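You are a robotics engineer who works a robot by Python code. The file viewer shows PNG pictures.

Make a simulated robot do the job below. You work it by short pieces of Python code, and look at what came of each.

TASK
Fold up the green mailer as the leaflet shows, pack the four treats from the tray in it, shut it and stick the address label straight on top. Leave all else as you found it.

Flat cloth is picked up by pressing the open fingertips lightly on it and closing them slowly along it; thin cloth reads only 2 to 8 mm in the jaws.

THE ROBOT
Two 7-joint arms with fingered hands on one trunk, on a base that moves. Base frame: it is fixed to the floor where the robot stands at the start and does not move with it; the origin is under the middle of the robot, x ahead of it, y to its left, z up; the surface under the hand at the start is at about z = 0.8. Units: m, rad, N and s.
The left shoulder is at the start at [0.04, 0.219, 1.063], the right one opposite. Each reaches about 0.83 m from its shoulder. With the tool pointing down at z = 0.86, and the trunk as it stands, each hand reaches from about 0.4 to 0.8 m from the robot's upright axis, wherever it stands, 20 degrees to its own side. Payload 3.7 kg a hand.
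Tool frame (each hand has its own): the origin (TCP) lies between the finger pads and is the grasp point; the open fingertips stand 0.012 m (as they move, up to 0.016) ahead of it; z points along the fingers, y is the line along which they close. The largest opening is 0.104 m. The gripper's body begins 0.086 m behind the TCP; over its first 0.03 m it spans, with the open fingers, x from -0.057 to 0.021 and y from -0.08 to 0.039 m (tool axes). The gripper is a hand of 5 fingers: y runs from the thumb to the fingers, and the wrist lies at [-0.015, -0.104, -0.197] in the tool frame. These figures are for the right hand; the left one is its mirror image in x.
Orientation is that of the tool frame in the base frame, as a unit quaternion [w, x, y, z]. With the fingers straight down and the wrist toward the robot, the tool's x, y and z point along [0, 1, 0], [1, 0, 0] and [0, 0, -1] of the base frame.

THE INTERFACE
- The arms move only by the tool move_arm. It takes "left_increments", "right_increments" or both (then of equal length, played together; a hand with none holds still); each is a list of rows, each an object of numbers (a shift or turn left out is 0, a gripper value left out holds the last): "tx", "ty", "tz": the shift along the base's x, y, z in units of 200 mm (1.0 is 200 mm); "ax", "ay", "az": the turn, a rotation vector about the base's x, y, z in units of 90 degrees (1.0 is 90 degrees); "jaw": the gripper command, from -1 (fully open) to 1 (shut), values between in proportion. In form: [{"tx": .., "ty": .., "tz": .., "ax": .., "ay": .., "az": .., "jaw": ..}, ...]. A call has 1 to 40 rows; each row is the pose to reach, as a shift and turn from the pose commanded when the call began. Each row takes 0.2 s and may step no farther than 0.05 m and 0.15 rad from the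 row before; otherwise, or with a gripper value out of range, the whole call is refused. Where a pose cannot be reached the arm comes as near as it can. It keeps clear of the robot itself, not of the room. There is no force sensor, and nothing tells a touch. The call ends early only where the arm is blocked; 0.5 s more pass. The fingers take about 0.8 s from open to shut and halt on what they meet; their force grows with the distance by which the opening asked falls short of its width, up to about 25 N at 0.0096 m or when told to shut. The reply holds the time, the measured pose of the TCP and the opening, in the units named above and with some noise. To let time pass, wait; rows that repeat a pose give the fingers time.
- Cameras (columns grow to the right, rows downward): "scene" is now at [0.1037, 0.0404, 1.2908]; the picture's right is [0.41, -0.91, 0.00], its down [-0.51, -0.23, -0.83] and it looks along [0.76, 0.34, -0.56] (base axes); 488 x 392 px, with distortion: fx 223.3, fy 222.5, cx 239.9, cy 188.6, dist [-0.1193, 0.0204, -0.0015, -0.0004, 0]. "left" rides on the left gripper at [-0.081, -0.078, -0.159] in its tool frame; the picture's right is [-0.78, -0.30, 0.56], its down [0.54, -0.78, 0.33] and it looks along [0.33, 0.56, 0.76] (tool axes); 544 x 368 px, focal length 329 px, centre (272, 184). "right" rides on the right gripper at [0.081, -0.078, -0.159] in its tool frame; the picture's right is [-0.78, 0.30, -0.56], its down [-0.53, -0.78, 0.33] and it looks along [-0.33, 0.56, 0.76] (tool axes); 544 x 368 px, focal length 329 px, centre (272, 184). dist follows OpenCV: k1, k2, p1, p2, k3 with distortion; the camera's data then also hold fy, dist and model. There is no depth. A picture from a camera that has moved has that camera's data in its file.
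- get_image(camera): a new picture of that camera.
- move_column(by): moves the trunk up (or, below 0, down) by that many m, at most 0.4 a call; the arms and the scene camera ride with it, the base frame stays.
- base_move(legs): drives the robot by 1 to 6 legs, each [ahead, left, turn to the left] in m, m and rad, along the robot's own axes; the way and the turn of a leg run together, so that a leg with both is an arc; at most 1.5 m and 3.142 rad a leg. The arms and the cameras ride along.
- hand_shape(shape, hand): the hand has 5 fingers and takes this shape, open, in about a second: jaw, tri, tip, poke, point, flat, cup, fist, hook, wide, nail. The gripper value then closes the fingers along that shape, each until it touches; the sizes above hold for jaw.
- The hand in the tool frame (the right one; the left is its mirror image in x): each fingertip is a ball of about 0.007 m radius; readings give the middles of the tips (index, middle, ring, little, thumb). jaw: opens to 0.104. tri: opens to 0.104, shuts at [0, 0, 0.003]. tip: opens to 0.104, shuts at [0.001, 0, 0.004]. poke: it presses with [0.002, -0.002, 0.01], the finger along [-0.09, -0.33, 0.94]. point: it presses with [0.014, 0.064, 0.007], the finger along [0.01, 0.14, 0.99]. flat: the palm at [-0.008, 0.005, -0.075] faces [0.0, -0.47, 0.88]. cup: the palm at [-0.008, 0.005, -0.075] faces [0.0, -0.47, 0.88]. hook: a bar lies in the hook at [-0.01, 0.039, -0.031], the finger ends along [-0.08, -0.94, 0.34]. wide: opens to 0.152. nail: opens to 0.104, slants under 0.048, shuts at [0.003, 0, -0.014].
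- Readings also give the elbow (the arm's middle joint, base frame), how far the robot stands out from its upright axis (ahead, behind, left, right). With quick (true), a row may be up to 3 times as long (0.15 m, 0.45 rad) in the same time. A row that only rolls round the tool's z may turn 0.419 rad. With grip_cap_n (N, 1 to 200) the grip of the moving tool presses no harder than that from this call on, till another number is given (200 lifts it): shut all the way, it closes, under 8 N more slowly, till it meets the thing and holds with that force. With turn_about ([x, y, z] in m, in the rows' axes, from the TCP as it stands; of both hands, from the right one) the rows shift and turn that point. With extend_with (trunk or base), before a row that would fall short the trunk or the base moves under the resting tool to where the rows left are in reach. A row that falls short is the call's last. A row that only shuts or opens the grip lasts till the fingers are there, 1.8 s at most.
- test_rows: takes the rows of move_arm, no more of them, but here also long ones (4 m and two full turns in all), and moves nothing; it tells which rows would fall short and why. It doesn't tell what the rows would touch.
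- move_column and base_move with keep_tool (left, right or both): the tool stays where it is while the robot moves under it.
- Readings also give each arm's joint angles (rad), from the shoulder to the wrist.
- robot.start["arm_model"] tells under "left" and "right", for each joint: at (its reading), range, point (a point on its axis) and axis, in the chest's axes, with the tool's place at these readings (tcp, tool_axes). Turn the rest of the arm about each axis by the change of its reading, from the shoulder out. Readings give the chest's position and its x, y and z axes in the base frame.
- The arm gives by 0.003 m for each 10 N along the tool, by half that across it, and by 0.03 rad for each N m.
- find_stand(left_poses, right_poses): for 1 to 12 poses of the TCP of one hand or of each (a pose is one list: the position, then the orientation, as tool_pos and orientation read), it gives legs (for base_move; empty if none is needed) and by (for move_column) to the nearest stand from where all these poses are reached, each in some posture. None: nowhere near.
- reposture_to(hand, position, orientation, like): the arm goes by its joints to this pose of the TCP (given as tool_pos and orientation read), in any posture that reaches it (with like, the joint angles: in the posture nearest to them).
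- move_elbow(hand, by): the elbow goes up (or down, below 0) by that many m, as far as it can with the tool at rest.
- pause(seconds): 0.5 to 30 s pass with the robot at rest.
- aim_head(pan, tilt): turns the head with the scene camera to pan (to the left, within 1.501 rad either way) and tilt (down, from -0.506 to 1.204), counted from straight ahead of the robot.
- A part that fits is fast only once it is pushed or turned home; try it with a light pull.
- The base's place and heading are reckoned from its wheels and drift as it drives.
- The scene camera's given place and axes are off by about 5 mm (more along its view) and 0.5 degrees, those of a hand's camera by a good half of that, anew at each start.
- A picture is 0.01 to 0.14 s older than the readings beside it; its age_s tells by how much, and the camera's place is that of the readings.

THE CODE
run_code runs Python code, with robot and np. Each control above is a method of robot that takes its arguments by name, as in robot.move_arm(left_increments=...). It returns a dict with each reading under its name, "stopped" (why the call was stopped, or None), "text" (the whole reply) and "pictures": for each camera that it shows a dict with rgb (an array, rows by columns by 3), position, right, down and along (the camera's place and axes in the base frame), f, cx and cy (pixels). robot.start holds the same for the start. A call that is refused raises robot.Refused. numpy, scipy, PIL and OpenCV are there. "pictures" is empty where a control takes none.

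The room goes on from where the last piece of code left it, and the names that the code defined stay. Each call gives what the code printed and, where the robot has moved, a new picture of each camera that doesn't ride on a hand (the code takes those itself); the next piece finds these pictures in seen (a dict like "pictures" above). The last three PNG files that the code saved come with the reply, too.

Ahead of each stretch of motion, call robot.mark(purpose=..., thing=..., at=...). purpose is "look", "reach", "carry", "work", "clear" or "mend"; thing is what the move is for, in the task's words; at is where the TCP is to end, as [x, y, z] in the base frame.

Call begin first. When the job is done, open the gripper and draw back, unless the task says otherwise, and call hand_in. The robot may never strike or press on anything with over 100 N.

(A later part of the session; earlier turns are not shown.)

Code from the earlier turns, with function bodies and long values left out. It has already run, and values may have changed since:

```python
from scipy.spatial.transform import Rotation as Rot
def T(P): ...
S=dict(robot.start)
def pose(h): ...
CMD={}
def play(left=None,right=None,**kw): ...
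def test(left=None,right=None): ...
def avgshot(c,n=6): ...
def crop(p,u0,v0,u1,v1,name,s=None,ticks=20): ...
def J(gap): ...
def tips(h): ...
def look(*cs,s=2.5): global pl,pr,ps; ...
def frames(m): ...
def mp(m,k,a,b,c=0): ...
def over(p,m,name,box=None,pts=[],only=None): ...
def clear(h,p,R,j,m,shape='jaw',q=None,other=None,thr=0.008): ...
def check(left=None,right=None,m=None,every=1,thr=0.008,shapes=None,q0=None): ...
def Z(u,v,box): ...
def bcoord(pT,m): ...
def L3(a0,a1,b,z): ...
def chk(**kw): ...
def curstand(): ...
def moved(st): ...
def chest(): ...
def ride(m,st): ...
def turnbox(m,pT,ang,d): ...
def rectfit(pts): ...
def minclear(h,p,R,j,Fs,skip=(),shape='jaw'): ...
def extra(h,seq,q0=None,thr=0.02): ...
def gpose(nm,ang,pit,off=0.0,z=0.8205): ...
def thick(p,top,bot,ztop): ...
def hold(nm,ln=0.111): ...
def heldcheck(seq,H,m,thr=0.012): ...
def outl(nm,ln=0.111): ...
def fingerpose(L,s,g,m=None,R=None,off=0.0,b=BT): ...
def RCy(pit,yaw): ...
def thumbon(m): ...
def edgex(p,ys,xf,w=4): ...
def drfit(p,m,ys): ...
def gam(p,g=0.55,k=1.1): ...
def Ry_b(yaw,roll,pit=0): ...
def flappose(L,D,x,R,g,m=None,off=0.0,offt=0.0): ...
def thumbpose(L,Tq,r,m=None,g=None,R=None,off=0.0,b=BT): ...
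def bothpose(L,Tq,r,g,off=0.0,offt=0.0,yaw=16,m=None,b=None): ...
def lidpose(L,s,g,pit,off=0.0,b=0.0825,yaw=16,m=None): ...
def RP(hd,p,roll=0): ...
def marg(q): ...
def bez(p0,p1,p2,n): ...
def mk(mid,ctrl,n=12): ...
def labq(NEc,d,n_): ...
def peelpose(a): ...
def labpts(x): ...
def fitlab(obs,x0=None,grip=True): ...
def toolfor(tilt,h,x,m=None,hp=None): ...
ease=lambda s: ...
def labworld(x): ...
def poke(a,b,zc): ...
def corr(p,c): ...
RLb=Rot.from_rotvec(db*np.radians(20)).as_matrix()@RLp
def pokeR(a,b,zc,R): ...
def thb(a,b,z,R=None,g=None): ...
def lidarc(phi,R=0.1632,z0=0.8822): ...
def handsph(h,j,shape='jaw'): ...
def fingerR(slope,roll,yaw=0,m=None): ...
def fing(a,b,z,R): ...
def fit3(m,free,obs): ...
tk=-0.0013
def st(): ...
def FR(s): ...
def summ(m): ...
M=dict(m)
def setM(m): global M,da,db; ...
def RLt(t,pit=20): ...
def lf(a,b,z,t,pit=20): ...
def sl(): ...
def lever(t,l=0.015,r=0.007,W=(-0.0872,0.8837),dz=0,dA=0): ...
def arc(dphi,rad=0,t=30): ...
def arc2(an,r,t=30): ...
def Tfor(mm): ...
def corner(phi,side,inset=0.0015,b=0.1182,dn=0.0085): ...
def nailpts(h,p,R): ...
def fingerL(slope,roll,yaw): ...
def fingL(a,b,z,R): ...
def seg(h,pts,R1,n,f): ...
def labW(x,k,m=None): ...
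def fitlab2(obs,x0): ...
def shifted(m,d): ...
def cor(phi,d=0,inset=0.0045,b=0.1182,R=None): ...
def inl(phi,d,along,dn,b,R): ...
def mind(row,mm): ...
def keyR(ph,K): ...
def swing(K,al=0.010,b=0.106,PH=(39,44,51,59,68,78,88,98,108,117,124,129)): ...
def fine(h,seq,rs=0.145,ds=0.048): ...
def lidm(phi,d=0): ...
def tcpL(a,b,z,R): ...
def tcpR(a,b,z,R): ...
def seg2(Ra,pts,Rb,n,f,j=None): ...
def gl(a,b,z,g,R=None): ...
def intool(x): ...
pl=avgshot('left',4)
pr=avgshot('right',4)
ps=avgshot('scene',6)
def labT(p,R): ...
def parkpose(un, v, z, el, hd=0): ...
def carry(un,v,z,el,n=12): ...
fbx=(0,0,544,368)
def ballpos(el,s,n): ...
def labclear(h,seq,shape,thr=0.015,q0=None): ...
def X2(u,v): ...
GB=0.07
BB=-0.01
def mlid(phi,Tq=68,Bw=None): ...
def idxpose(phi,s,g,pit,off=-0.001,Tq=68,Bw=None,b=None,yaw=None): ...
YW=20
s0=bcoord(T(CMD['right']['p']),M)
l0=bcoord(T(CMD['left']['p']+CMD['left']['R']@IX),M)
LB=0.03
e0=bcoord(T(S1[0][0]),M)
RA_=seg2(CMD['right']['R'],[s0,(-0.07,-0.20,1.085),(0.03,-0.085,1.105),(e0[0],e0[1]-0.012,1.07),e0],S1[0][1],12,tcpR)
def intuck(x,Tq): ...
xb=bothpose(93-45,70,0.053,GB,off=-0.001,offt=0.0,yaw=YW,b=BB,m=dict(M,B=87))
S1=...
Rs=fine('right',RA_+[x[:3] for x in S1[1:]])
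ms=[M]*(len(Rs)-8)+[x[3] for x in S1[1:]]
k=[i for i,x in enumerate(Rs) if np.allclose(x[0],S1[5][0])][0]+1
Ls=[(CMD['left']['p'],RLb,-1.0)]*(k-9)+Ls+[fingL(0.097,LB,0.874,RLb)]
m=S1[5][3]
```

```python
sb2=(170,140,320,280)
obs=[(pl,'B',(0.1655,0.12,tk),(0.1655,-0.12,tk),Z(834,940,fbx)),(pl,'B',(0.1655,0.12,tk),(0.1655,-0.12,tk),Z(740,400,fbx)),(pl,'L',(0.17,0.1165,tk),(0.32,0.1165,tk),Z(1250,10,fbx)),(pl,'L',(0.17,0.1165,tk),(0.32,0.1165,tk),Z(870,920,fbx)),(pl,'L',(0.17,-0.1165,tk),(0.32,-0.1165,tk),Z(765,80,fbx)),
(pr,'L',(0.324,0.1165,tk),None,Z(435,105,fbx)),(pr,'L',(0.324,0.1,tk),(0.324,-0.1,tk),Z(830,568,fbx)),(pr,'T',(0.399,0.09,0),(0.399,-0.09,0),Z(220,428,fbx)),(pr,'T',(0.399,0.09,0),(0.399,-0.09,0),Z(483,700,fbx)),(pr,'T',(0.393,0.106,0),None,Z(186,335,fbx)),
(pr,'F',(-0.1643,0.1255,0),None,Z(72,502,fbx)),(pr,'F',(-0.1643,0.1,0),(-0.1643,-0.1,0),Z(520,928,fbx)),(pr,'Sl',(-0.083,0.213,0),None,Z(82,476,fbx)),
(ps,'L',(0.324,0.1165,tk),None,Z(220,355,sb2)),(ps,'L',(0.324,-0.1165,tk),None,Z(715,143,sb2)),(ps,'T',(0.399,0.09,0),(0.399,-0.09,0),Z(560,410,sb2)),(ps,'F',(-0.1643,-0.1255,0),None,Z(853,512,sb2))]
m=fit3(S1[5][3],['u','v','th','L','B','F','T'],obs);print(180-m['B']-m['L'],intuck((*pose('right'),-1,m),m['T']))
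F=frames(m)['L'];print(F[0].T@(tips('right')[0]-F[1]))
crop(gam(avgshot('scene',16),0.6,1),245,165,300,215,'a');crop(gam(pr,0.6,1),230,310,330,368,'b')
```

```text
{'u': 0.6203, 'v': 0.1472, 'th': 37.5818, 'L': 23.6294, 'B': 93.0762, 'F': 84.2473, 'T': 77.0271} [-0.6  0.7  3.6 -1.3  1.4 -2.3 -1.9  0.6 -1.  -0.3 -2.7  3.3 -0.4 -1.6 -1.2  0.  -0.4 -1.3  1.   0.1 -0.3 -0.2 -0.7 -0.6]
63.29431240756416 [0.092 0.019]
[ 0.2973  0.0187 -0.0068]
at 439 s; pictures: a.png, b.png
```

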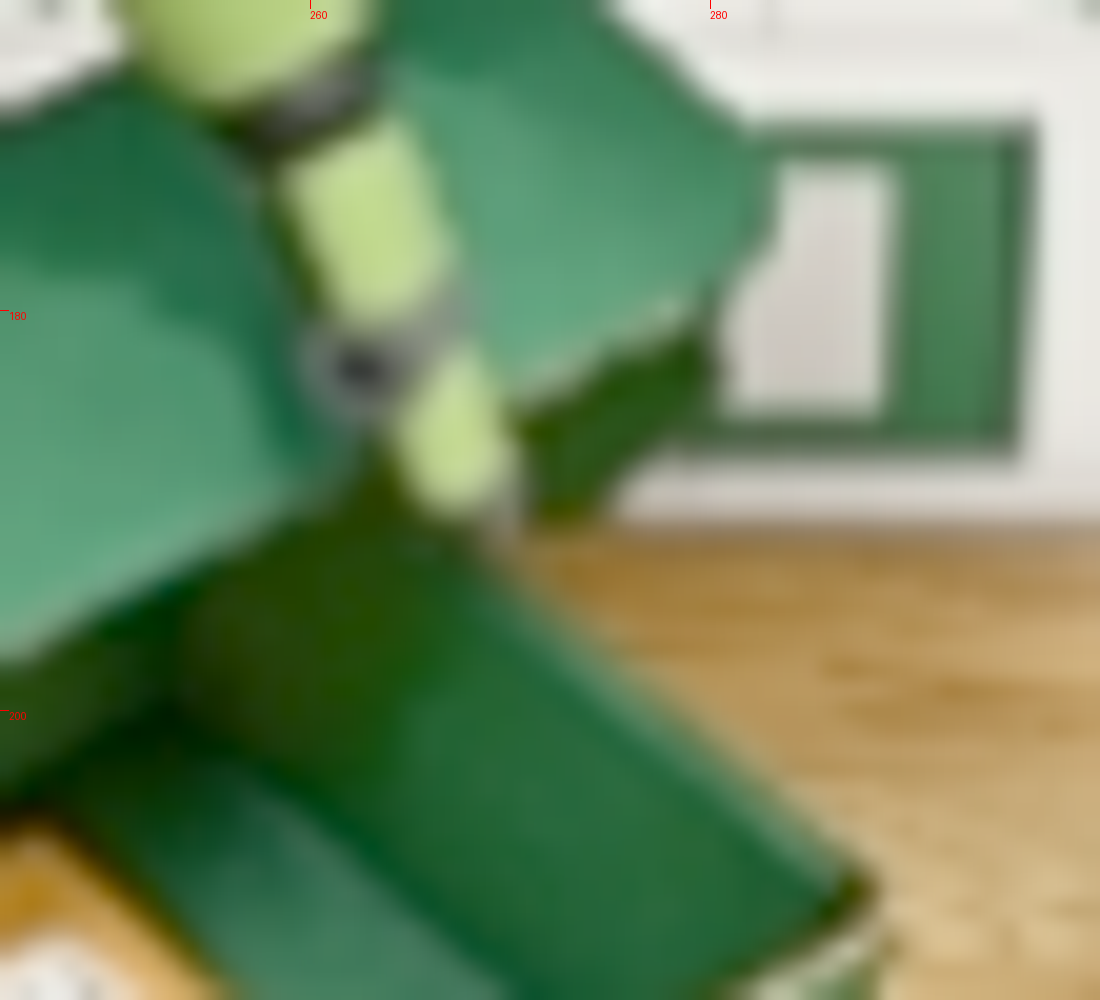

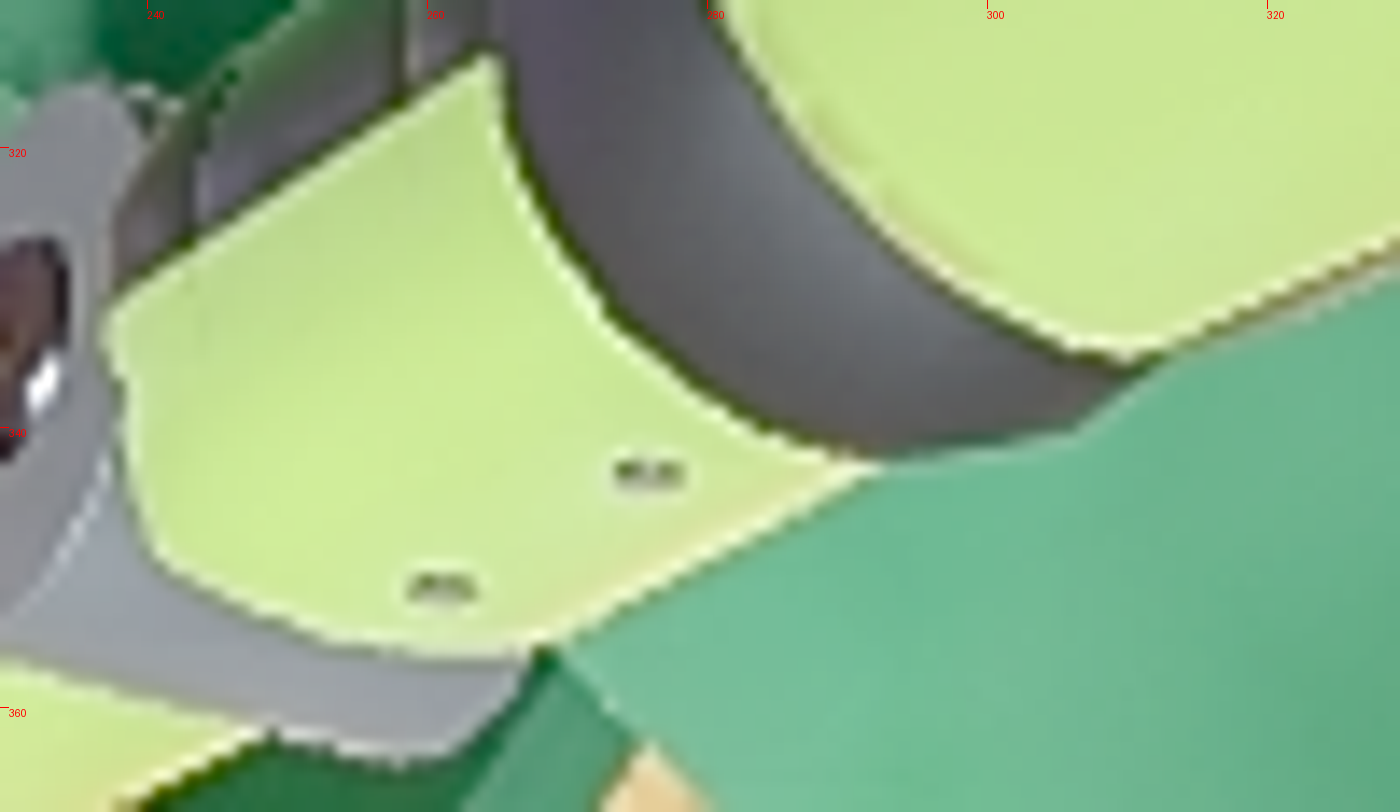

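```python
M['B']=89.5
def bp(phi,Tq,r,off=-0.002,offt=-0.002):return bothpose(180-M['B']-phi,Tq,r,GB,off=off,offt=offt,yaw=YW,b=BB)
S2=[idxpose(54,0.131,0.098,-10,off=-0.001,yaw=19),idxpose(49,0.128,0.084,-7,off=-0.0015,yaw=20),bp(45,78,0.053),bp(41,89,0.05),bp(37,99,0.048),bp(34,104,0.0465)]
for x in S2:print(bcoord(T(x[0]),M).round(3),intuck(x[:4],75),x[4:])
Rs=fine('right',[x[:3] for x in S2]);print(len(Rs))
Ls=[fingL(a,LB,0.874,RLb) for a in (0.093,0.0905,0.09)]
check(left=Ls,right=Rs,m=S2[-1][3],thr=-0.02);r=test(left=Ls,right=Rs)
if 'every row' in r['text']:
    robot.mark(purpose='work',thing='tuck flap, steered inside the front wall',at=list(map(float,Rs[-1][0])))
    play(left=Ls,right=Rs);sl()
    look('scene','left','right');m=S2[-1][3];over(gam(pl),m,'left',only=['L','Dl','Rl','B','T']);over(gam(pr),m,'right',only=['L','Rl','Rr','F','T']);over(gam(ps),m,'scene',box=sb2,only=['L','F','T','Rl','Rr'])
```

```text
[-0.039 -0.004  1.008] [0.075 0.031] ()
[-0.04  -0.002  0.996] [0.062 0.024] ()
[-0.038  0.005  0.978] [0.053 0.004] (2.4624263234412713, np.float64(0.12211410479759674))
[-0.036  0.005  0.963] [ 0.05  -0.005] (5.93108763449013, np.float64(0.11159828262807817))
[-0.033  0.005  0.95 ] [ 0.047 -0.013] (8.514761313687556, np.float64(0.10175861713702758))
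[-0.032  0.005  0.942] [ 0.044 -0.016] (9.79431973416132, np.float64(0.09627367474318574))
7
l 2 [0.674 0.224 0.875]  [ 0.88  0.87 -1.04  1.17  2.33 -0.67 -0.97] 
r 2 [0.587 0.119 0.987]  [ 1.71  0.07 -1.78  1.13 -1.21  0.86  2.88] 
r 3 [0.586 0.123 0.978]  [ 1.7   0.12 -1.81  1.23 -1.25  0.73  2.92] 
r 4 [0.587 0.124 0.963]  [ 1.68  0.14 -1.85  1.28 -1.29  0.61  2.94] 
r 5 [0.589 0.126 0.95 ]  [ 1.66  0.15 -1.88  1.3  -1.31  0.53  2.95] 
r 6 [0.59  0.126 0.942]  [ 1.66  0.15 -1.91  1.31 -1.32  0.47  2.95] 
every row is in reach
left fingertips at the last pose, as now bent (base frame): [[0.577, 0.411, 0.874], [0.57, 0.447, 0.909], [0.575, 0.465, 0.91], [0.581, 0.477, 0.909], [0.563, 0.432, 0.91]]
right fingertips at the last pose, as now bent (base frame): [[0.535, 0.356, 0.949], [0.551, 0.349, 0.947], [0.566, 0.345, 0.952], [0.579, 0.336, 0.972], [0.51, 0.239, 0.929]]
left T [0.6731 0.2241 0.8752] err mm [-1.1  0.5 -0.2] rot [-0.2 -0.1  0.1] gap 0.0 q [ 0.89  0.87 -1.05  1.17  2.35 -0.67 -0.98] elb [0.35 0.51 1.05]
    index [0.6727 0.2204 0.8739] thumb [0.6648 0.2453 0.9102] tool [-0.0018, 0.0015, 0.0031] [-0.007, -0.0031, -0.0411]
right T [0.5897 0.1263 0.943 ] err mm [-0.3 -0.1  1.1] rot [ 0.4 -0.3 -0.2] gap 0.0825 q [ 1.61  0.18 -1.82  1.32 -1.42  0.52  2.99] elb [ 0.32 -0.2   1.19]
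    index [0.6115 0.1703 0.9471] thumb [0.565  0.087  0.9312] tool [0.0055, 0.0487, 0.0039] [0.0, -0.0478, 0.0038]
L tip [0.0907 0.029  0.8739] cmd [0.09  0.03  0.874] arm err [-0.0005  0.001  -0.0002] rot a,b -0.21 0.02 flex [0.0012 0.002  0.0004] | R tip [0.0116 0.0265 0.9471]
at 441 s; pictures: scene, left.png, right.png, scene.png
```

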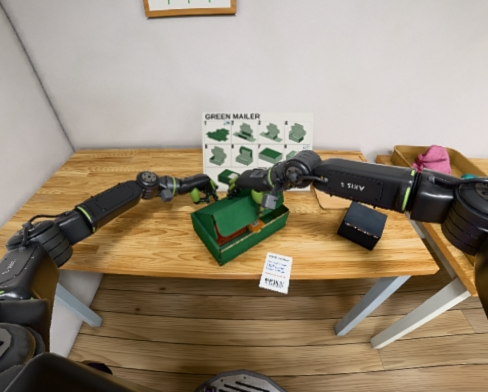

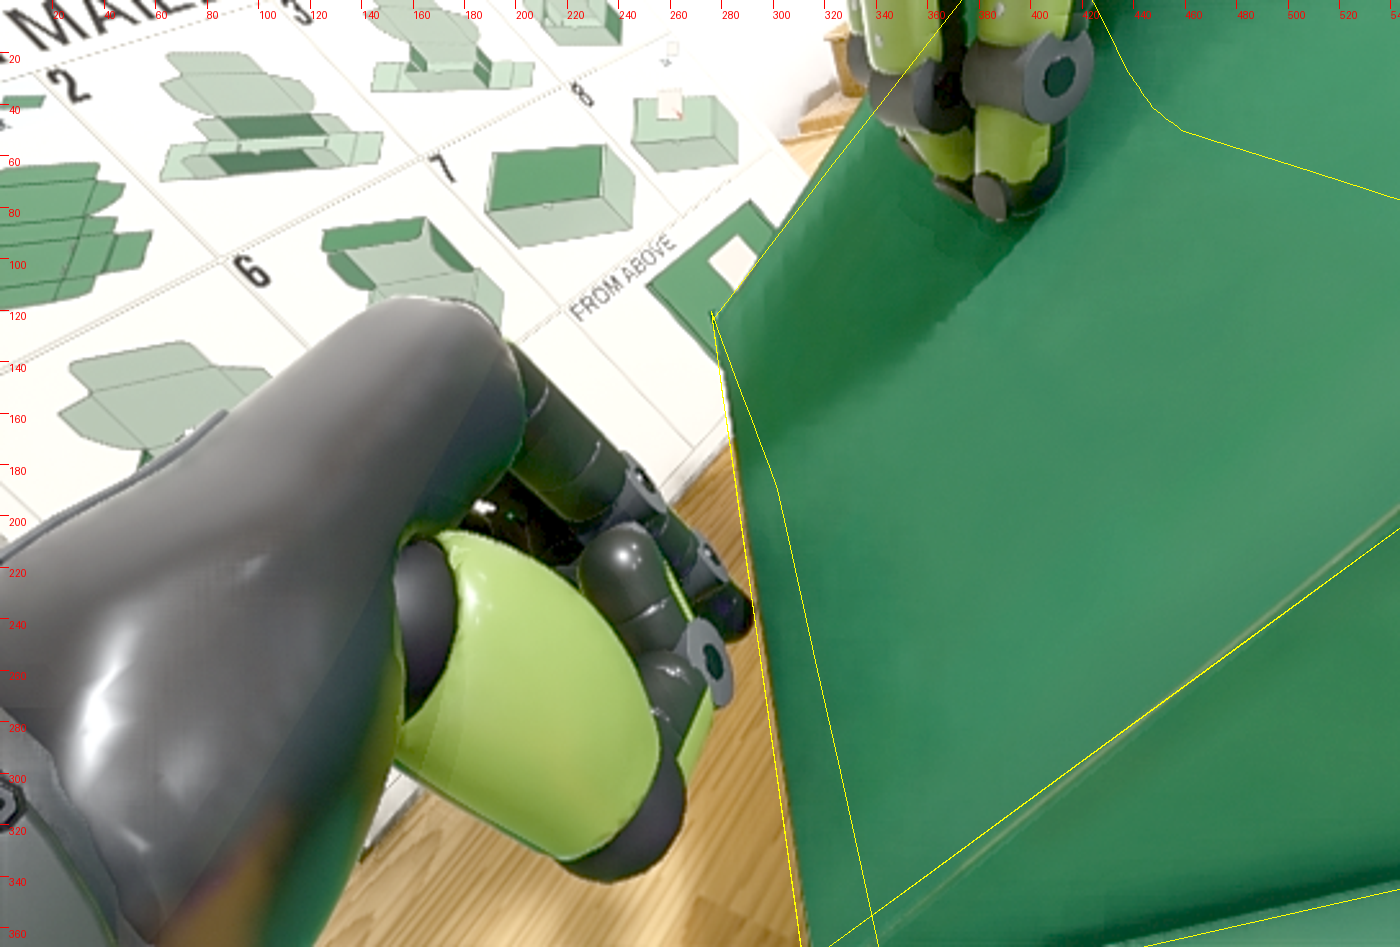

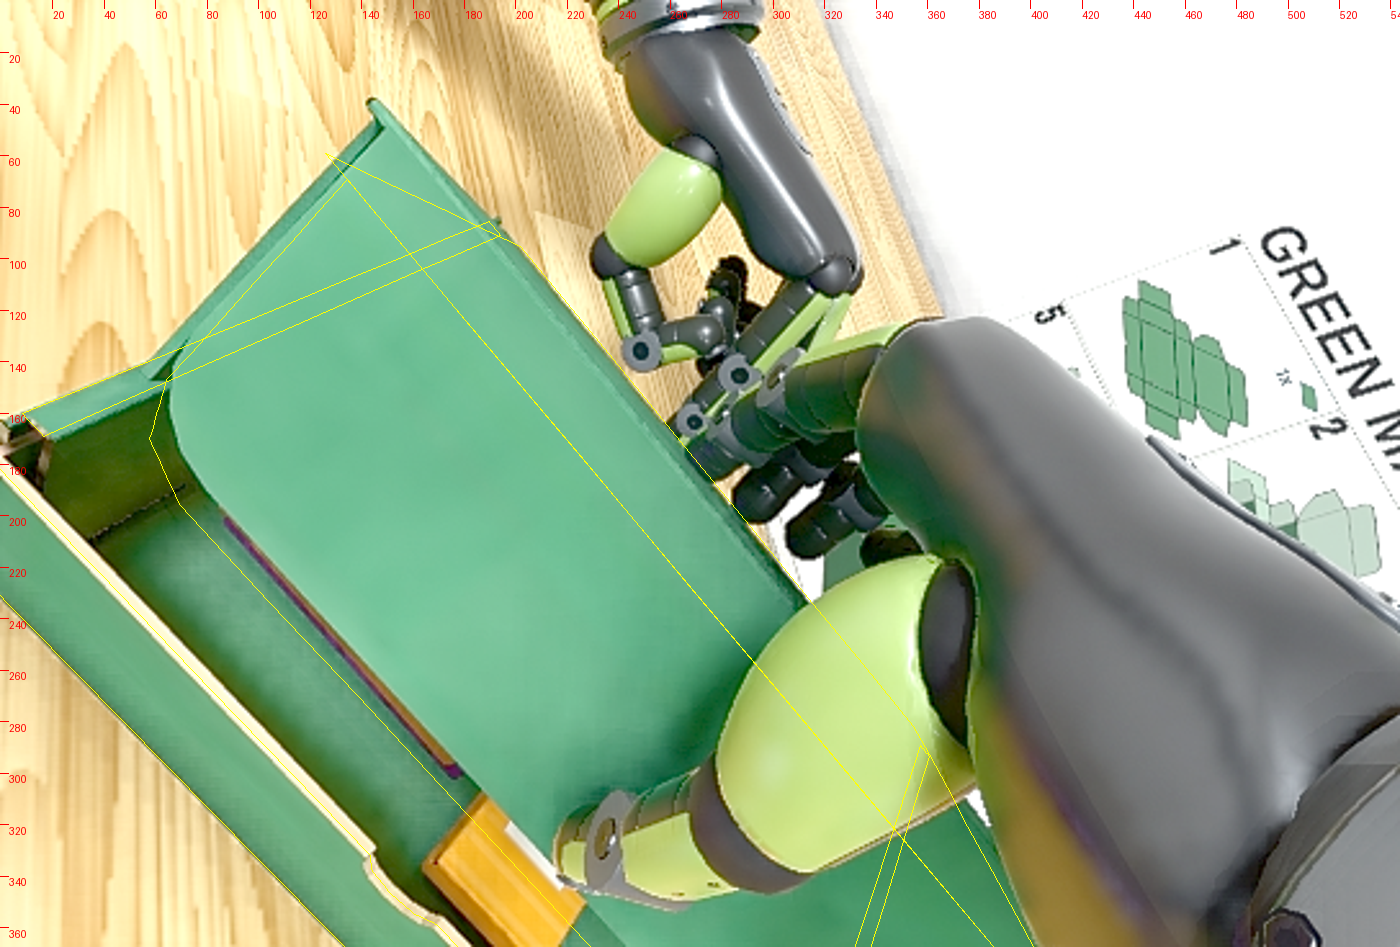

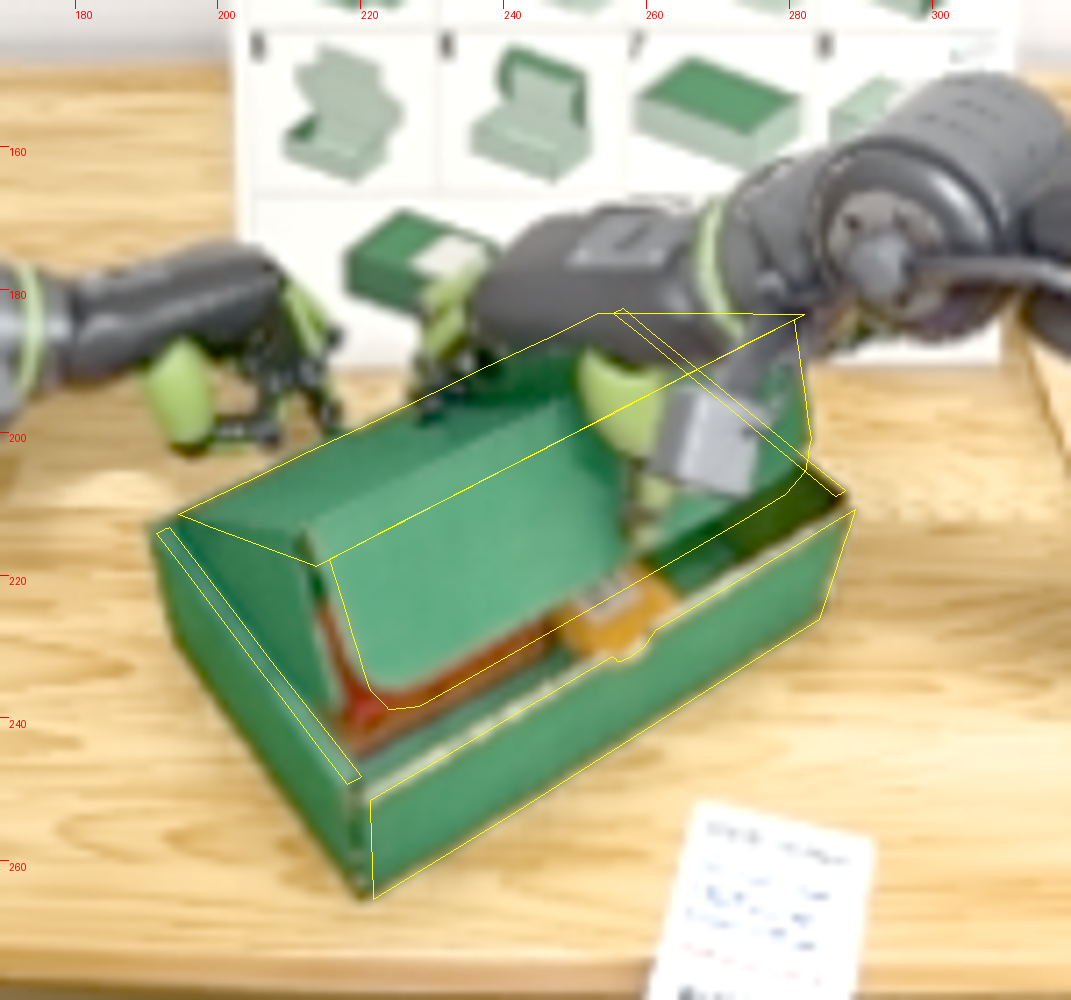

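```python
obs=[(pl,'B',(0.1655,0.12,tk),(0.1655,-0.12,tk),Z(808,940,fbx)),(pl,'B',(0.1655,0.12,tk),(0.1655,-0.12,tk),Z(728,400,fbx)),(pl,'L',(0.17,0.1165,tk),(0.32,0.1165,tk),Z(1390,515,fbx)),(pl,'L',(0.17,0.1165,tk),(0.32,0.1165,tk),Z(900,900,fbx)),(pl,'L',(0.17,-0.1165,tk),(0.32,-0.1165,tk),Z(830,145,fbx)),
(pr,'L',(0.324,0.1165,tk),None,Z(373,99,fbx)),(pr,'L',(0.324,0.1,tk),(0.324,-0.1,tk),Z(803,598,fbx)),(pr,'T',(0.399,0.09,tk),(0.399,-0.09,tk),Z(226,516,fbx)),(pr,'T',(0.399,0.09,tk),(0.399,-0.09,tk),Z(560,872,fbx)),(pr,'T',(0.393,0.106,0),None,Z(170,415,fbx)),
(pr,'F',(-0.1643,0.1,0),(-0.1643,-0.1,0),Z(10,478,fbx)),(pr,'F',(-0.1643,0.1,0),(-0.1643,-0.1,0),Z(370,850,fbx)),(pr,'Sl',(-0.083,0.213,0),None,Z(15,415,fbx)),(pr,'Sl',(0.083,0.213,0),None,Z(497,219,fbx)),(pr,'base',(-0.0823,0.1,0),(-0.0823,-0.1,0),Z(200,800,fbx)),
(ps,'L',(0.324,0.1165,tk),None,Z(304,534,sb2)),(ps,'T',(0.399,0.09,0),(0.399,-0.09,0),Z(480,645,sb2)),(ps,'F',(-0.1643,-0.1255,0),None,Z(853,512,sb2))]
m=fit3(S2[-1][3],['u','v','th','L','B','F','T'],obs);print('phi',180-m['B']-m['L'])
F=frames(m);t=tips('right');print('index',F['L'][0].T@(t[0]-F['L'][1]),'thumb',F['T'][0].T@(t[4]-F['T'][1]),bcoord(t[4],m))
print('tip',bcoord(mp(m,'T',0.399,0.0,tk),m).round(4),'rim',bcoord(mp(m,'F',-0.1643,0.0,-tk),m).round(4),'hinge',bcoord(mp(m,'B',0.1655,0,0),M).round(4))
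print(S['right_fingertips'])
for phi,Tq,r in ((180-m['B']-m['L'],m['T'],0.045),(32,104,0.044),(27,104,0.043),(21.5,102,0.0415)):
    x=bothpose(180-m['B']-phi,Tq,r,0.0825,off=-0.002,offt=-0.002,yaw=YW,b=BB,m=m);print(bcoord(T(x[0]),M).round(4),x[4:],bcoord(mp(x[3],'T',0.399,0.0,tk),m).round(4))
print(bcoord(T(pose('right')[0]),M))
```

```text
{'u': 0.621, 'v': 0.1456, 'th': 38.1021, 'L': 47.801, 'B': 93.5198, 'F': 83.0786, 'T': 105.2843} [-1.4  1.9  5.4 -1.4  1.6 -1.  -0.7 -4.   0.1  0.5 -1.2 -2.8 -0.6  0.4 -1.7  1.1  0.9 -3.1  2.8  0.2  0.3 -0.7 -0.3 -0.8]
phi 38.67922031433666
index [ 0.2574  0.0253 -0.0058] thumb [ 0.3842 -0.0116 -0.0096] [-0.0803 -0.0116  0.9312]
tip [-0.0785 -0.      0.9143] rim [-0.0897 -0.      0.8836] hinge [0.08   0.0019 0.8851]
[[0.0055, 0.0487, 0.0039], [-0.0108, 0.0459, 0.0037], [-0.027, 0.043, 0.0003], [-0.0419, 0.0424, -0.0128], [0.0, -0.0478, 0.0038]]
[-0.0208  0.0072  0.9456] (-3.0873471973144495, np.float64(0.07873961771736979)) [-0.0785 -0.      0.9143]
[-0.0277  0.0071  0.9343] (2.947308841311263, np.float64(0.07939662520915425)) [-0.0825 -0.      0.8967]
[-0.0313  0.0071  0.9251] (7.223853675797957, np.float64(0.07898881143512185)) [-0.0829  0.      0.8829]
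[-0.0356  0.007   0.9154] (11.705432520104125, np.float64(0.07993327822471935)) [-0.0846 -0.      0.8681]
[-0.0324  0.0048  0.943 ]
at 441 s; pictures: none, as the robot has not moved
```

```python
mF=dict(m)
def bq(phi,Tq,r,yaw=YW):return bothpose(180-mF['B']-phi,Tq,r,0.0825,off=-0.0025,offt=0.0005,yaw=yaw,b=-0.0116,m=mF)
x0=bq(38.68,105.28,0.0612);dp=CMD['right']['p']-x0[0];print(x0[4:],T(dp).round(4),np.degrees(Rot.from_matrix(CMD['right']['R']@x0[1].T).magnitude()))
dR=CMD['right']['R']@x0[1].T
S3=[bq(*a) for a in ((34,107,0.058,21),(29,107,0.054,23),(24.5,105,0.050,25),(20.5,102,0.046,27))]
for x in S3:print(bcoord(T(x[0]+dp),M).round(4),x[4:],'tip',bcoord(mp(x[3],'T',0.399,0.0,tk),mF).round(4),'thumb',bcoord(T(x[0]+dp+dR@x[1]@[0,-0.0478,0.0038]),mF).round(4),clear('right',x[0]+dp,dR@x[1],J(0.08),x[3],'jaw',thr=0.004))
Rs=fine('right',[(x[0]+dp,dR@x[1],J(GB)) for x in S3]);print(len(Rs));check(right=Rs,m=None);r=test(right=Rs)
```

```text
(10.475054582765123, np.float64(0.09096730903779329)) [-0.0004 -0.0013 -0.0007] 0.6807348486038037
[-0.0335  0.0055  0.9328] (12.544604369000341, np.float64(0.08750611879955325)) tip [-0.0782 -0.      0.9009] thumb [-0.0807 -0.0119  0.9199] L:ix -5,ix_ -2,mi -1,mi_ 3 | T:th 0
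[-0.0364  0.0071  0.9247] (15.018512518840726, np.float64(0.08692932750470686)) tip [-0.079   0.      0.8874] thumb [-0.0824 -0.0118  0.9101] L:ix -5,ix_ -1,mi -0,mi_ 4 | T:th 1
[-0.0403  0.0086  0.9181] (17.218752178132434, np.float64(0.08864059025897061)) tip [-0.0813 -0.      0.8757] thumb [-0.0851 -0.0118  0.9022] L:ix -5,ix_ -1,mi -0 | T:th 1
[-0.0443  0.0101  0.9126] (18.867281507716392, np.float64(0.09113130875685835)) tip [-0.0842  0.      0.8653] thumb [-0.0879 -0.0117  0.8957] F:th 4 | L:ix -5,ix_ -1,mi 0 | T:th 1
4
r 0 [0.588 0.126 0.933]  [ 1.58  0.18 -1.84  1.33 -1.43  0.48  2.95] 
r 1 [0.585 0.126 0.925]  [ 1.55  0.21 -1.84  1.35 -1.43  0.42  2.89] 
r 3 [0.577 0.123 0.913]  [ 1.5   0.25 -1.83  1.4  -1.42  0.36  2.76] 
every row is in reach
right fingertips at the last pose, as now bent (base frame): [[0.514, 0.337, 0.921], [0.531, 0.332, 0.922], [0.545, 0.325, 0.928], [0.558, 0.32, 0.942], [0.509, 0.245, 0.895]]
at 441 s; pictures: scene
```

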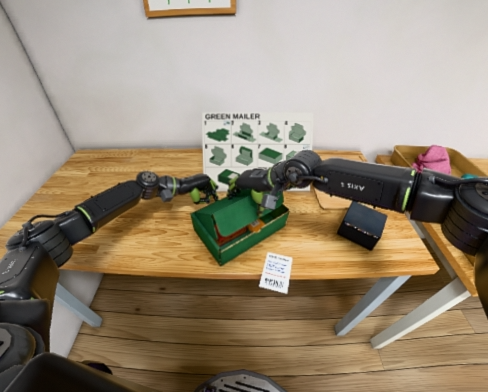

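```python
robot.mark(purpose='work',thing='tuck flap, steered inside the front wall',at=list(map(float,Rs[-1][0])))
play(right=Rs);sl();print(S['right_fingertips'])
look('scene','left','right');m=S3[-1][3];over(gam(pl),m,'left',only=['L','Rl','B']);over(gam(pr),m,'right',only=['L','Rl','F','T']);over(gam(ps),m,'scene',box=sb2,only=['F'])
```

```text
right T [0.5777 0.1237 0.9141] err mm [0.6 0.4 1.5] rot [ 0.3 -0.2 -0.5] gap 0.0821 q [ 1.49  0.26 -1.81  1.41 -1.47  0.36  2.8 ] elb [ 0.31 -0.22  1.15]
    index [0.5946 0.1705 0.9239] thumb [0.5603 0.0836 0.8966] tool [0.0049, 0.0503, 0.004] [-0.0003, -0.0469, 0.0044]
L tip [0.0909 0.0291 0.8738] cmd [0.09  0.03  0.874] arm err [-0.0003  0.0011 -0.0003] rot a,b -0.21 0.02 flex [0.0012 0.002  0.0004] | R tip [-0.0017  0.0369  0.9239]
[[0.0049, 0.0503, 0.004], [-0.0108, 0.0459, 0.0037], [-0.027, 0.043, 0.0003], [-0.043, 0.0444, -0.0129], [-0.0003, -0.0469, 0.0044]]
at 442 s; pictures: scene, left.png, right.png, scene.png
```

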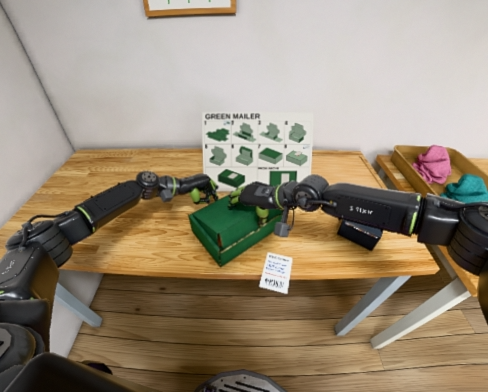

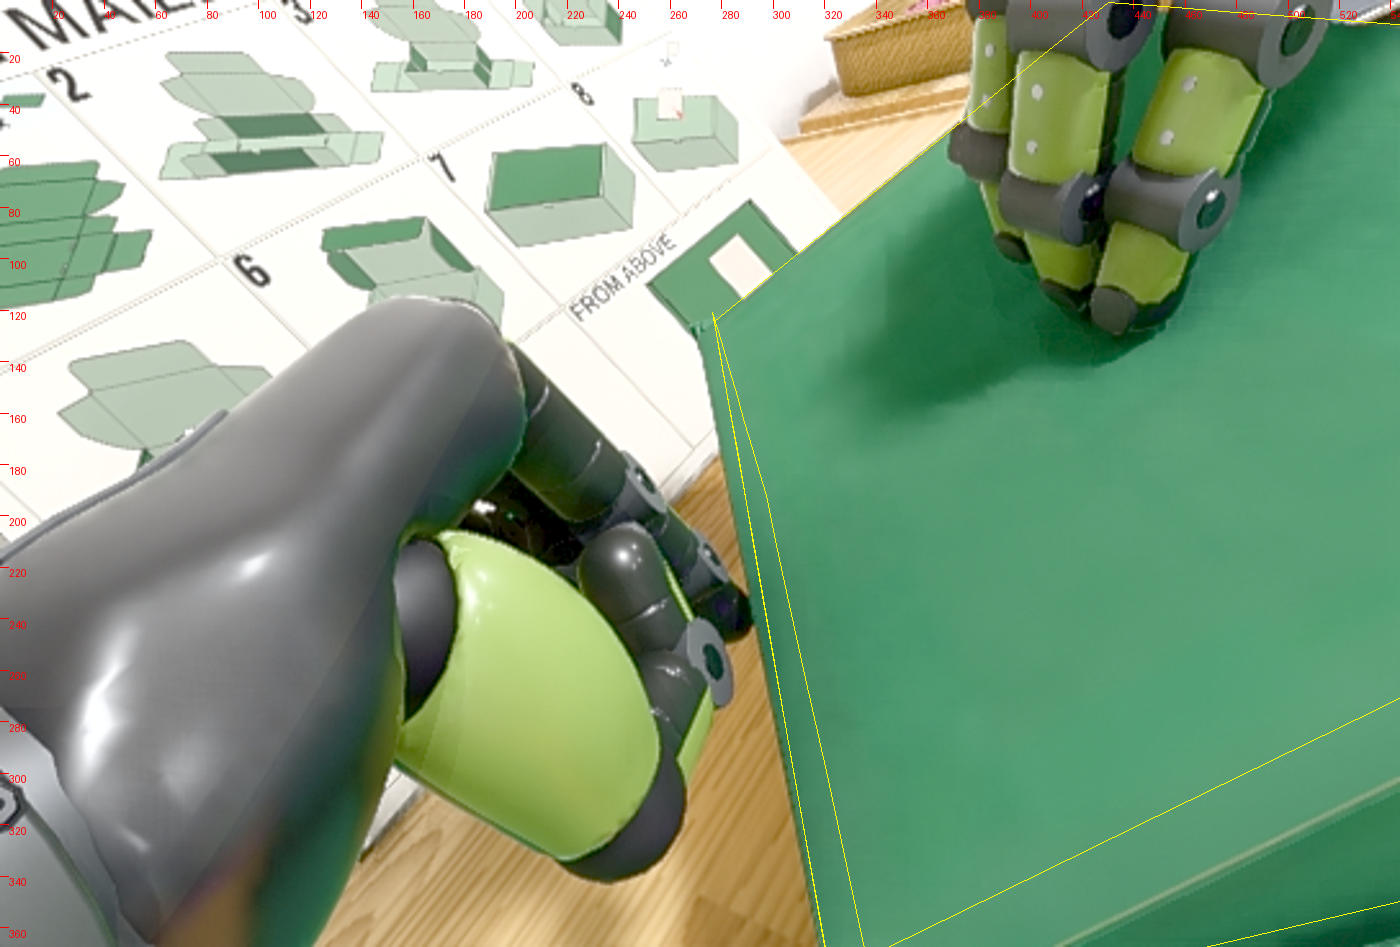

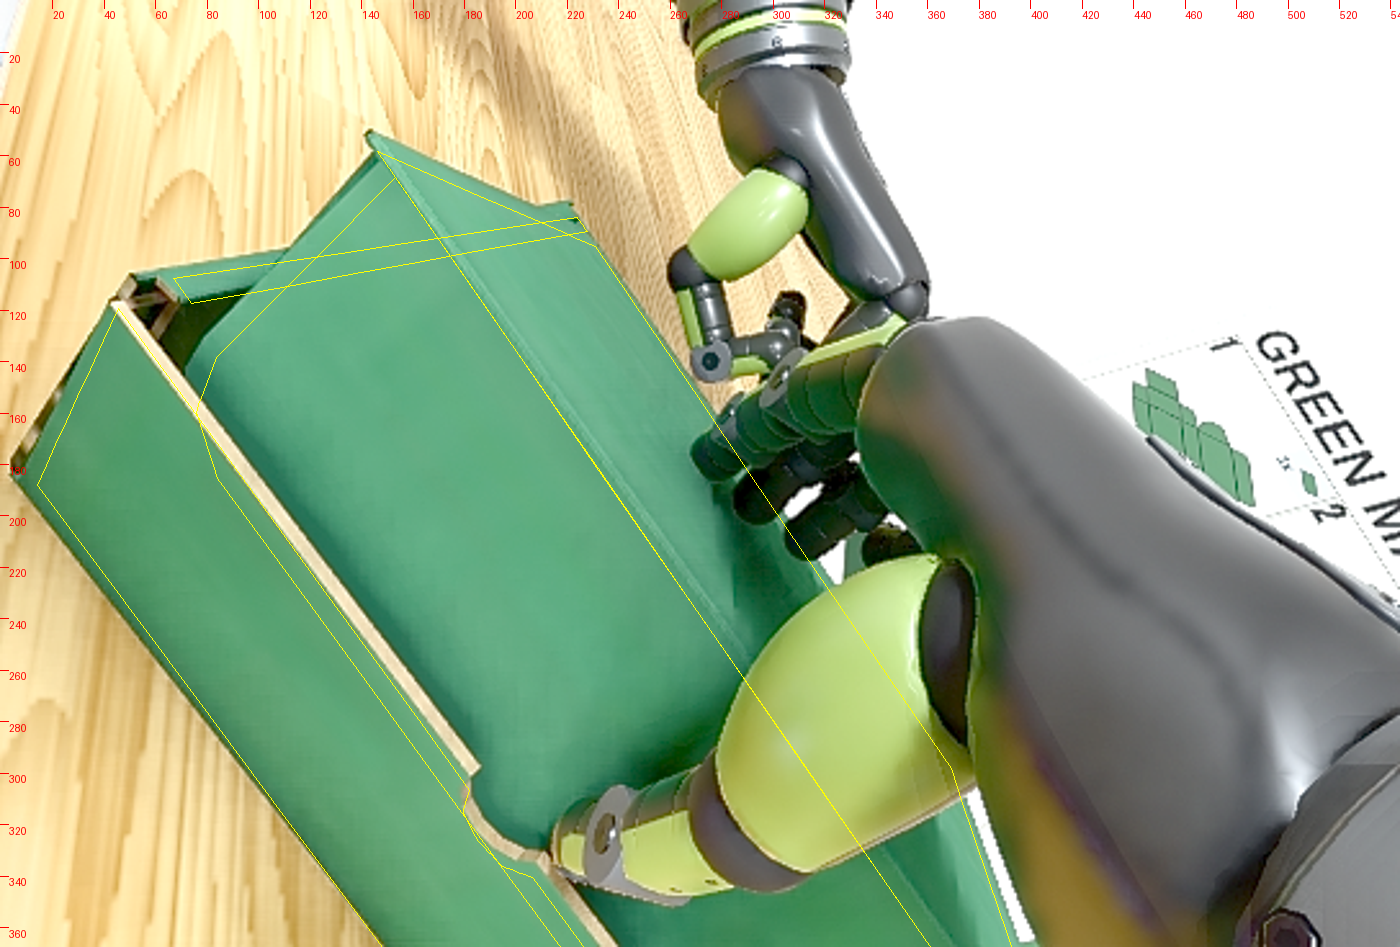

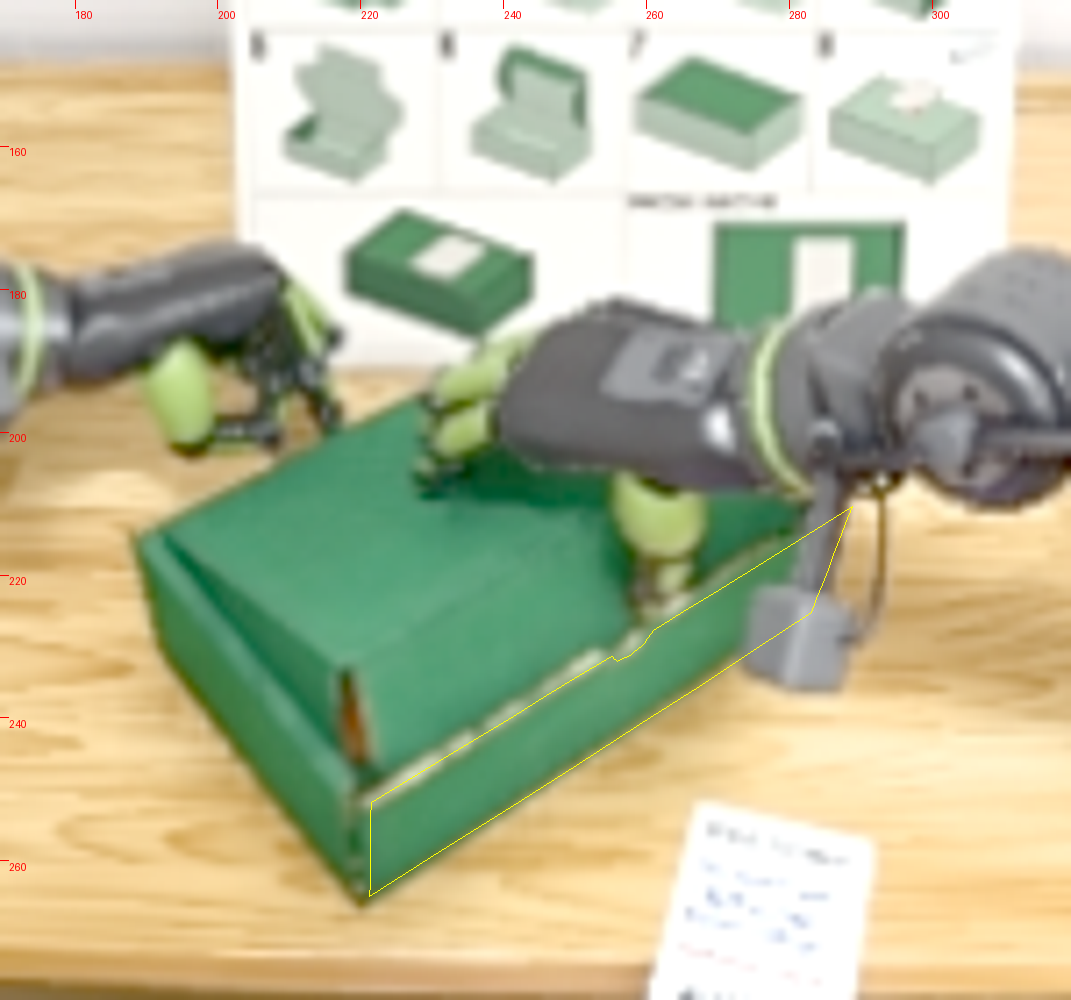

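```python
obs=[(pl,'B',(0.1655,0.12,tk),(0.1655,-0.12,tk),Z(818,940,fbx)),(pl,'B',(0.1655,0.12,tk),(0.1655,-0.12,tk),Z(708,400,fbx)),(pl,'L',(0.17,0.1165,tk),(0.32,0.1165,tk),Z(1390,782,fbx)),(pl,'L',(0.17,0.1165,tk),(0.32,0.1165,tk),Z(1070,936,fbx)),(pl,'L',(0.17,-0.1165,tk),(0.32,-0.1165,tk),Z(880,186,fbx)),(pl,'B',(0.1655,-0.1255,0),None,Z(693,325,fbx)),
(pr,'L',(0.324,0.1165,tk),None,Z(369,130,fbx)),(pr,'L',(0.324,0.1,tk),(0.324,-0.1,tk),Z(725,640,fbx)),(pr,'T',(0.33,0.111,0),(0.38,0.111,0),Z(210,335,fbx)),
(pr,'F',(-0.1643,0.1255,0),None,Z(116,303,fbx)),(pr,'F',(-0.1643,0.011,0),None,Z(476,770,fbx)),(pr,'F',(-0.1643,0.1,0),(-0.1643,-0.1,0),Z(608,940,fbx)),(pr,'Sl',(-0.083,0.213,0),None,Z(131,276,fbx)),(pr,'Sl',(0.083,0.213,0),None,Z(570,203,fbx)),(pr,'base',(-0.0823,0.1,0),(-0.0823,-0.1,0),Z(370,935,fbx)),(pr,'base',(-0.0823,0.129,0),None,Z(12,475,fbx)),
(ps,'L',(0.324,0.1165,tk),None,Z(343,667,sb2)),(ps,'base',(-0.0823,0.129,0),None,Z(362,905,sb2)),(ps,'Sl',(0.083,0.213,0),None,Z(137,540,sb2))]
m=fit3(dict(S3[-1][3],T=102),['u','v','th','L','B','F'],obs);print('phi',180-m['B']-m['L'])
F=frames(m);t=tips('right');print('index',F['L'][0].T@(t[0]-F['L'][1]),'thumb',F['T'][0].T@(t[4]-F['T'][1]),bcoord(t[4],m));summ(m)
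print('corner',mp(m,'base',0.083,-0.13))
```

```text
{'u': 0.6194, 'v': 0.1514, 'th': 40.1849, 'L': 66.6316, 'B': 93.0874, 'F': 84.5832} [-0.9  0.5  3.3  2.   1.4  0.8  1.  -2.6  1.4  1.7  1.5 -1.7 -2.   0.2 -1.   0.6  0.1 -0.8 -0.8 -2.4  2.6 -2.2 -1.6  0.8  0.3  0.1  0.7 -1.  -0.4]
phi 20.280943383948028
index [ 0.2569  0.0306 -0.0075] thumb [ 0.3682 -0.0136 -0.0113] [-0.089  -0.0136  0.8966]
lid edge [-0.0718  0.      0.9413] wall [-0.0889  0.      0.8837] hinge [0.0764 0.     0.8852] R [-0.0066  0.0306  0.9239] L [0.0855 0.0184 0.8738]
corner [0.7667 0.1056 0.8008]
at 442 s; pictures: none, as the robot has not moved
```

```python
setM(m)
def lp(phi,s,g,pit,off,yaw,b=0.0306):return idxpose(phi,s,g,pit,off=off,Tq=95,b=b,yaw=yaw)
x0=lp(20.28,0.0914,0.0866,18.9,-0.001,24.3);dp=CMD['right']['p']-x0[0];print(T(dp).round(4),np.degrees(Rot.from_matrix(CMD['right']['R']@x0[1].T).magnitude()))
S4=[lp(*a) for a in ((19.5,0.0914,0.096,17,-0.001,24),(17,0.0914,0.104,14,-0.001,23),(12,0.0914,0.104,11,-0.001,22),(7,0.0914,0.104,9,-0.001,21),(3,0.0914,0.104,8,-0.0015,21),(0.3,0.0914,0.104,8,-0.002,21))]
for x in S4:print(bcoord(T(x[0]+dp),M).round(4),'thumb',bcoord(T(x[0]+dp+x[1]@[0,-(1-x[2])*0.026-0.008,0.003]),M).round(4),clear('right',x[0]+dp,x[1],x[2],x[3],'jaw',thr=0.006))
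Rs=fine('right',[(x[0]+dp,x[1],x[2]) for x in S4]);check(right=Rs,m=None);r=test(right=Rs)
```

```text
[-0.002   0.0002 -0.0008] 1.1264403319961183
[-0.0555  0.0042  0.9116] thumb [-0.1036 -0.0186  0.8937] L:ix -2,ix_ 1,mi 2,mi_ 6
[-0.0616  0.0035  0.9093] thumb [-0.1145 -0.02    0.8931] L:ix -2,ix_ 1,mi 1,mi_ 5
[-0.0651  0.0044  0.9044] thumb [-0.1191 -0.0181  0.8908] L:ix -2,mi 0,ix_ 2,mi_ 5
[-0.0677  0.0053  0.8984] thumb [-0.1225 -0.0162  0.8866] L:ix -2,mi -0,ix_ 2,mi_ 4
[-0.0688  0.0053  0.8925] thumb [-0.1239 -0.0162  0.8817] L:ix -2,mi -1,ix_ 2,mi_ 4
[-0.0693  0.0053  0.8877] thumb [-0.1243 -0.0162  0.8769] L:ix -3,mi -2,ix_ 2,mi_ 3
r 3 [0.564 0.112 0.898]  [ 1.55  0.22 -1.88  1.38 -1.41  0.47  2.89] 
r 4 [0.563 0.111 0.892]  [ 1.54  0.21 -1.89  1.37 -1.39  0.48  2.88] 
r 5 [0.563 0.111 0.888]  [ 1.54  0.21 -1.9   1.36 -1.39  0.47  2.88] 
every row is in reach
right fingertips at the last pose, as now bent (base frame): [[0.509, 0.323, 0.889], [0.524, 0.315, 0.89], [0.539, 0.309, 0.894], [0.554, 0.305, 0.908], [0.495, 0.228, 0.877]]
at 442 s; pictures: scene
```

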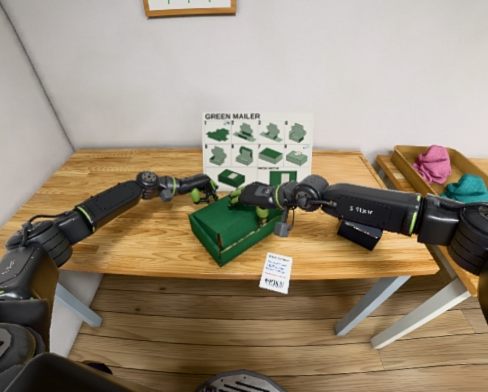

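```python
robot.mark(purpose='work',thing='lid of the mailer, pressed home',at=list(map(float,Rs[-1][0])))
play(right=Rs);sl();print(S['right_fingertips']);print(bcoord(tips('right'),M).round(4))
look('scene','left','right');m=S4[-1][3];over(gam(pl),m,'left',only=['L','Rl','B']);over(gam(pr),m,'right',only=['L','Rl','F']);over(gam(ps),m,'scene',box=sb2,only=['F'])
```

```text
right T [0.5623 0.1125 0.8869] err mm [-0.8  1.7 -0.8] rot [ 0.5 -0.3 -0.1] gap 0.0976 q [ 1.51  0.23 -1.86  1.38 -1.44  0.48  2.89] elb [ 0.32 -0.22  1.16]
    index [0.5837 0.1657 0.8917] thumb [0.5344 0.0621 0.8772] tool [0.007, 0.0571, 0.0028] [0.0003, -0.0584, 0.0016]
L tip [0.0853 0.0184 0.8738] cmd [0.0846 0.0194 0.874 ] arm err [-0.0004  0.0011 -0.0003] rot a,b -0.21 0.03 flex [0.0012 0.002  0.0004] | R tip [-0.0181  0.034   0.8917]
[[0.007, 0.0571, 0.0028], [-0.0098, 0.0606, 0.0046], [-0.0272, 0.0606, -0.0003], [-0.0427, 0.0572, -0.0189], [0.0003, -0.0584, 0.0016]]
[[-0.0181  0.034   0.8917]
 [-0.0086  0.0196  0.8913]
 [-0.0032  0.0033  0.897 ]
 [-0.0037 -0.0124  0.9157]
 [-0.1226 -0.0134  0.8772]]
at 444 s; pictures: scene, left.png, right.png, scene.png
```

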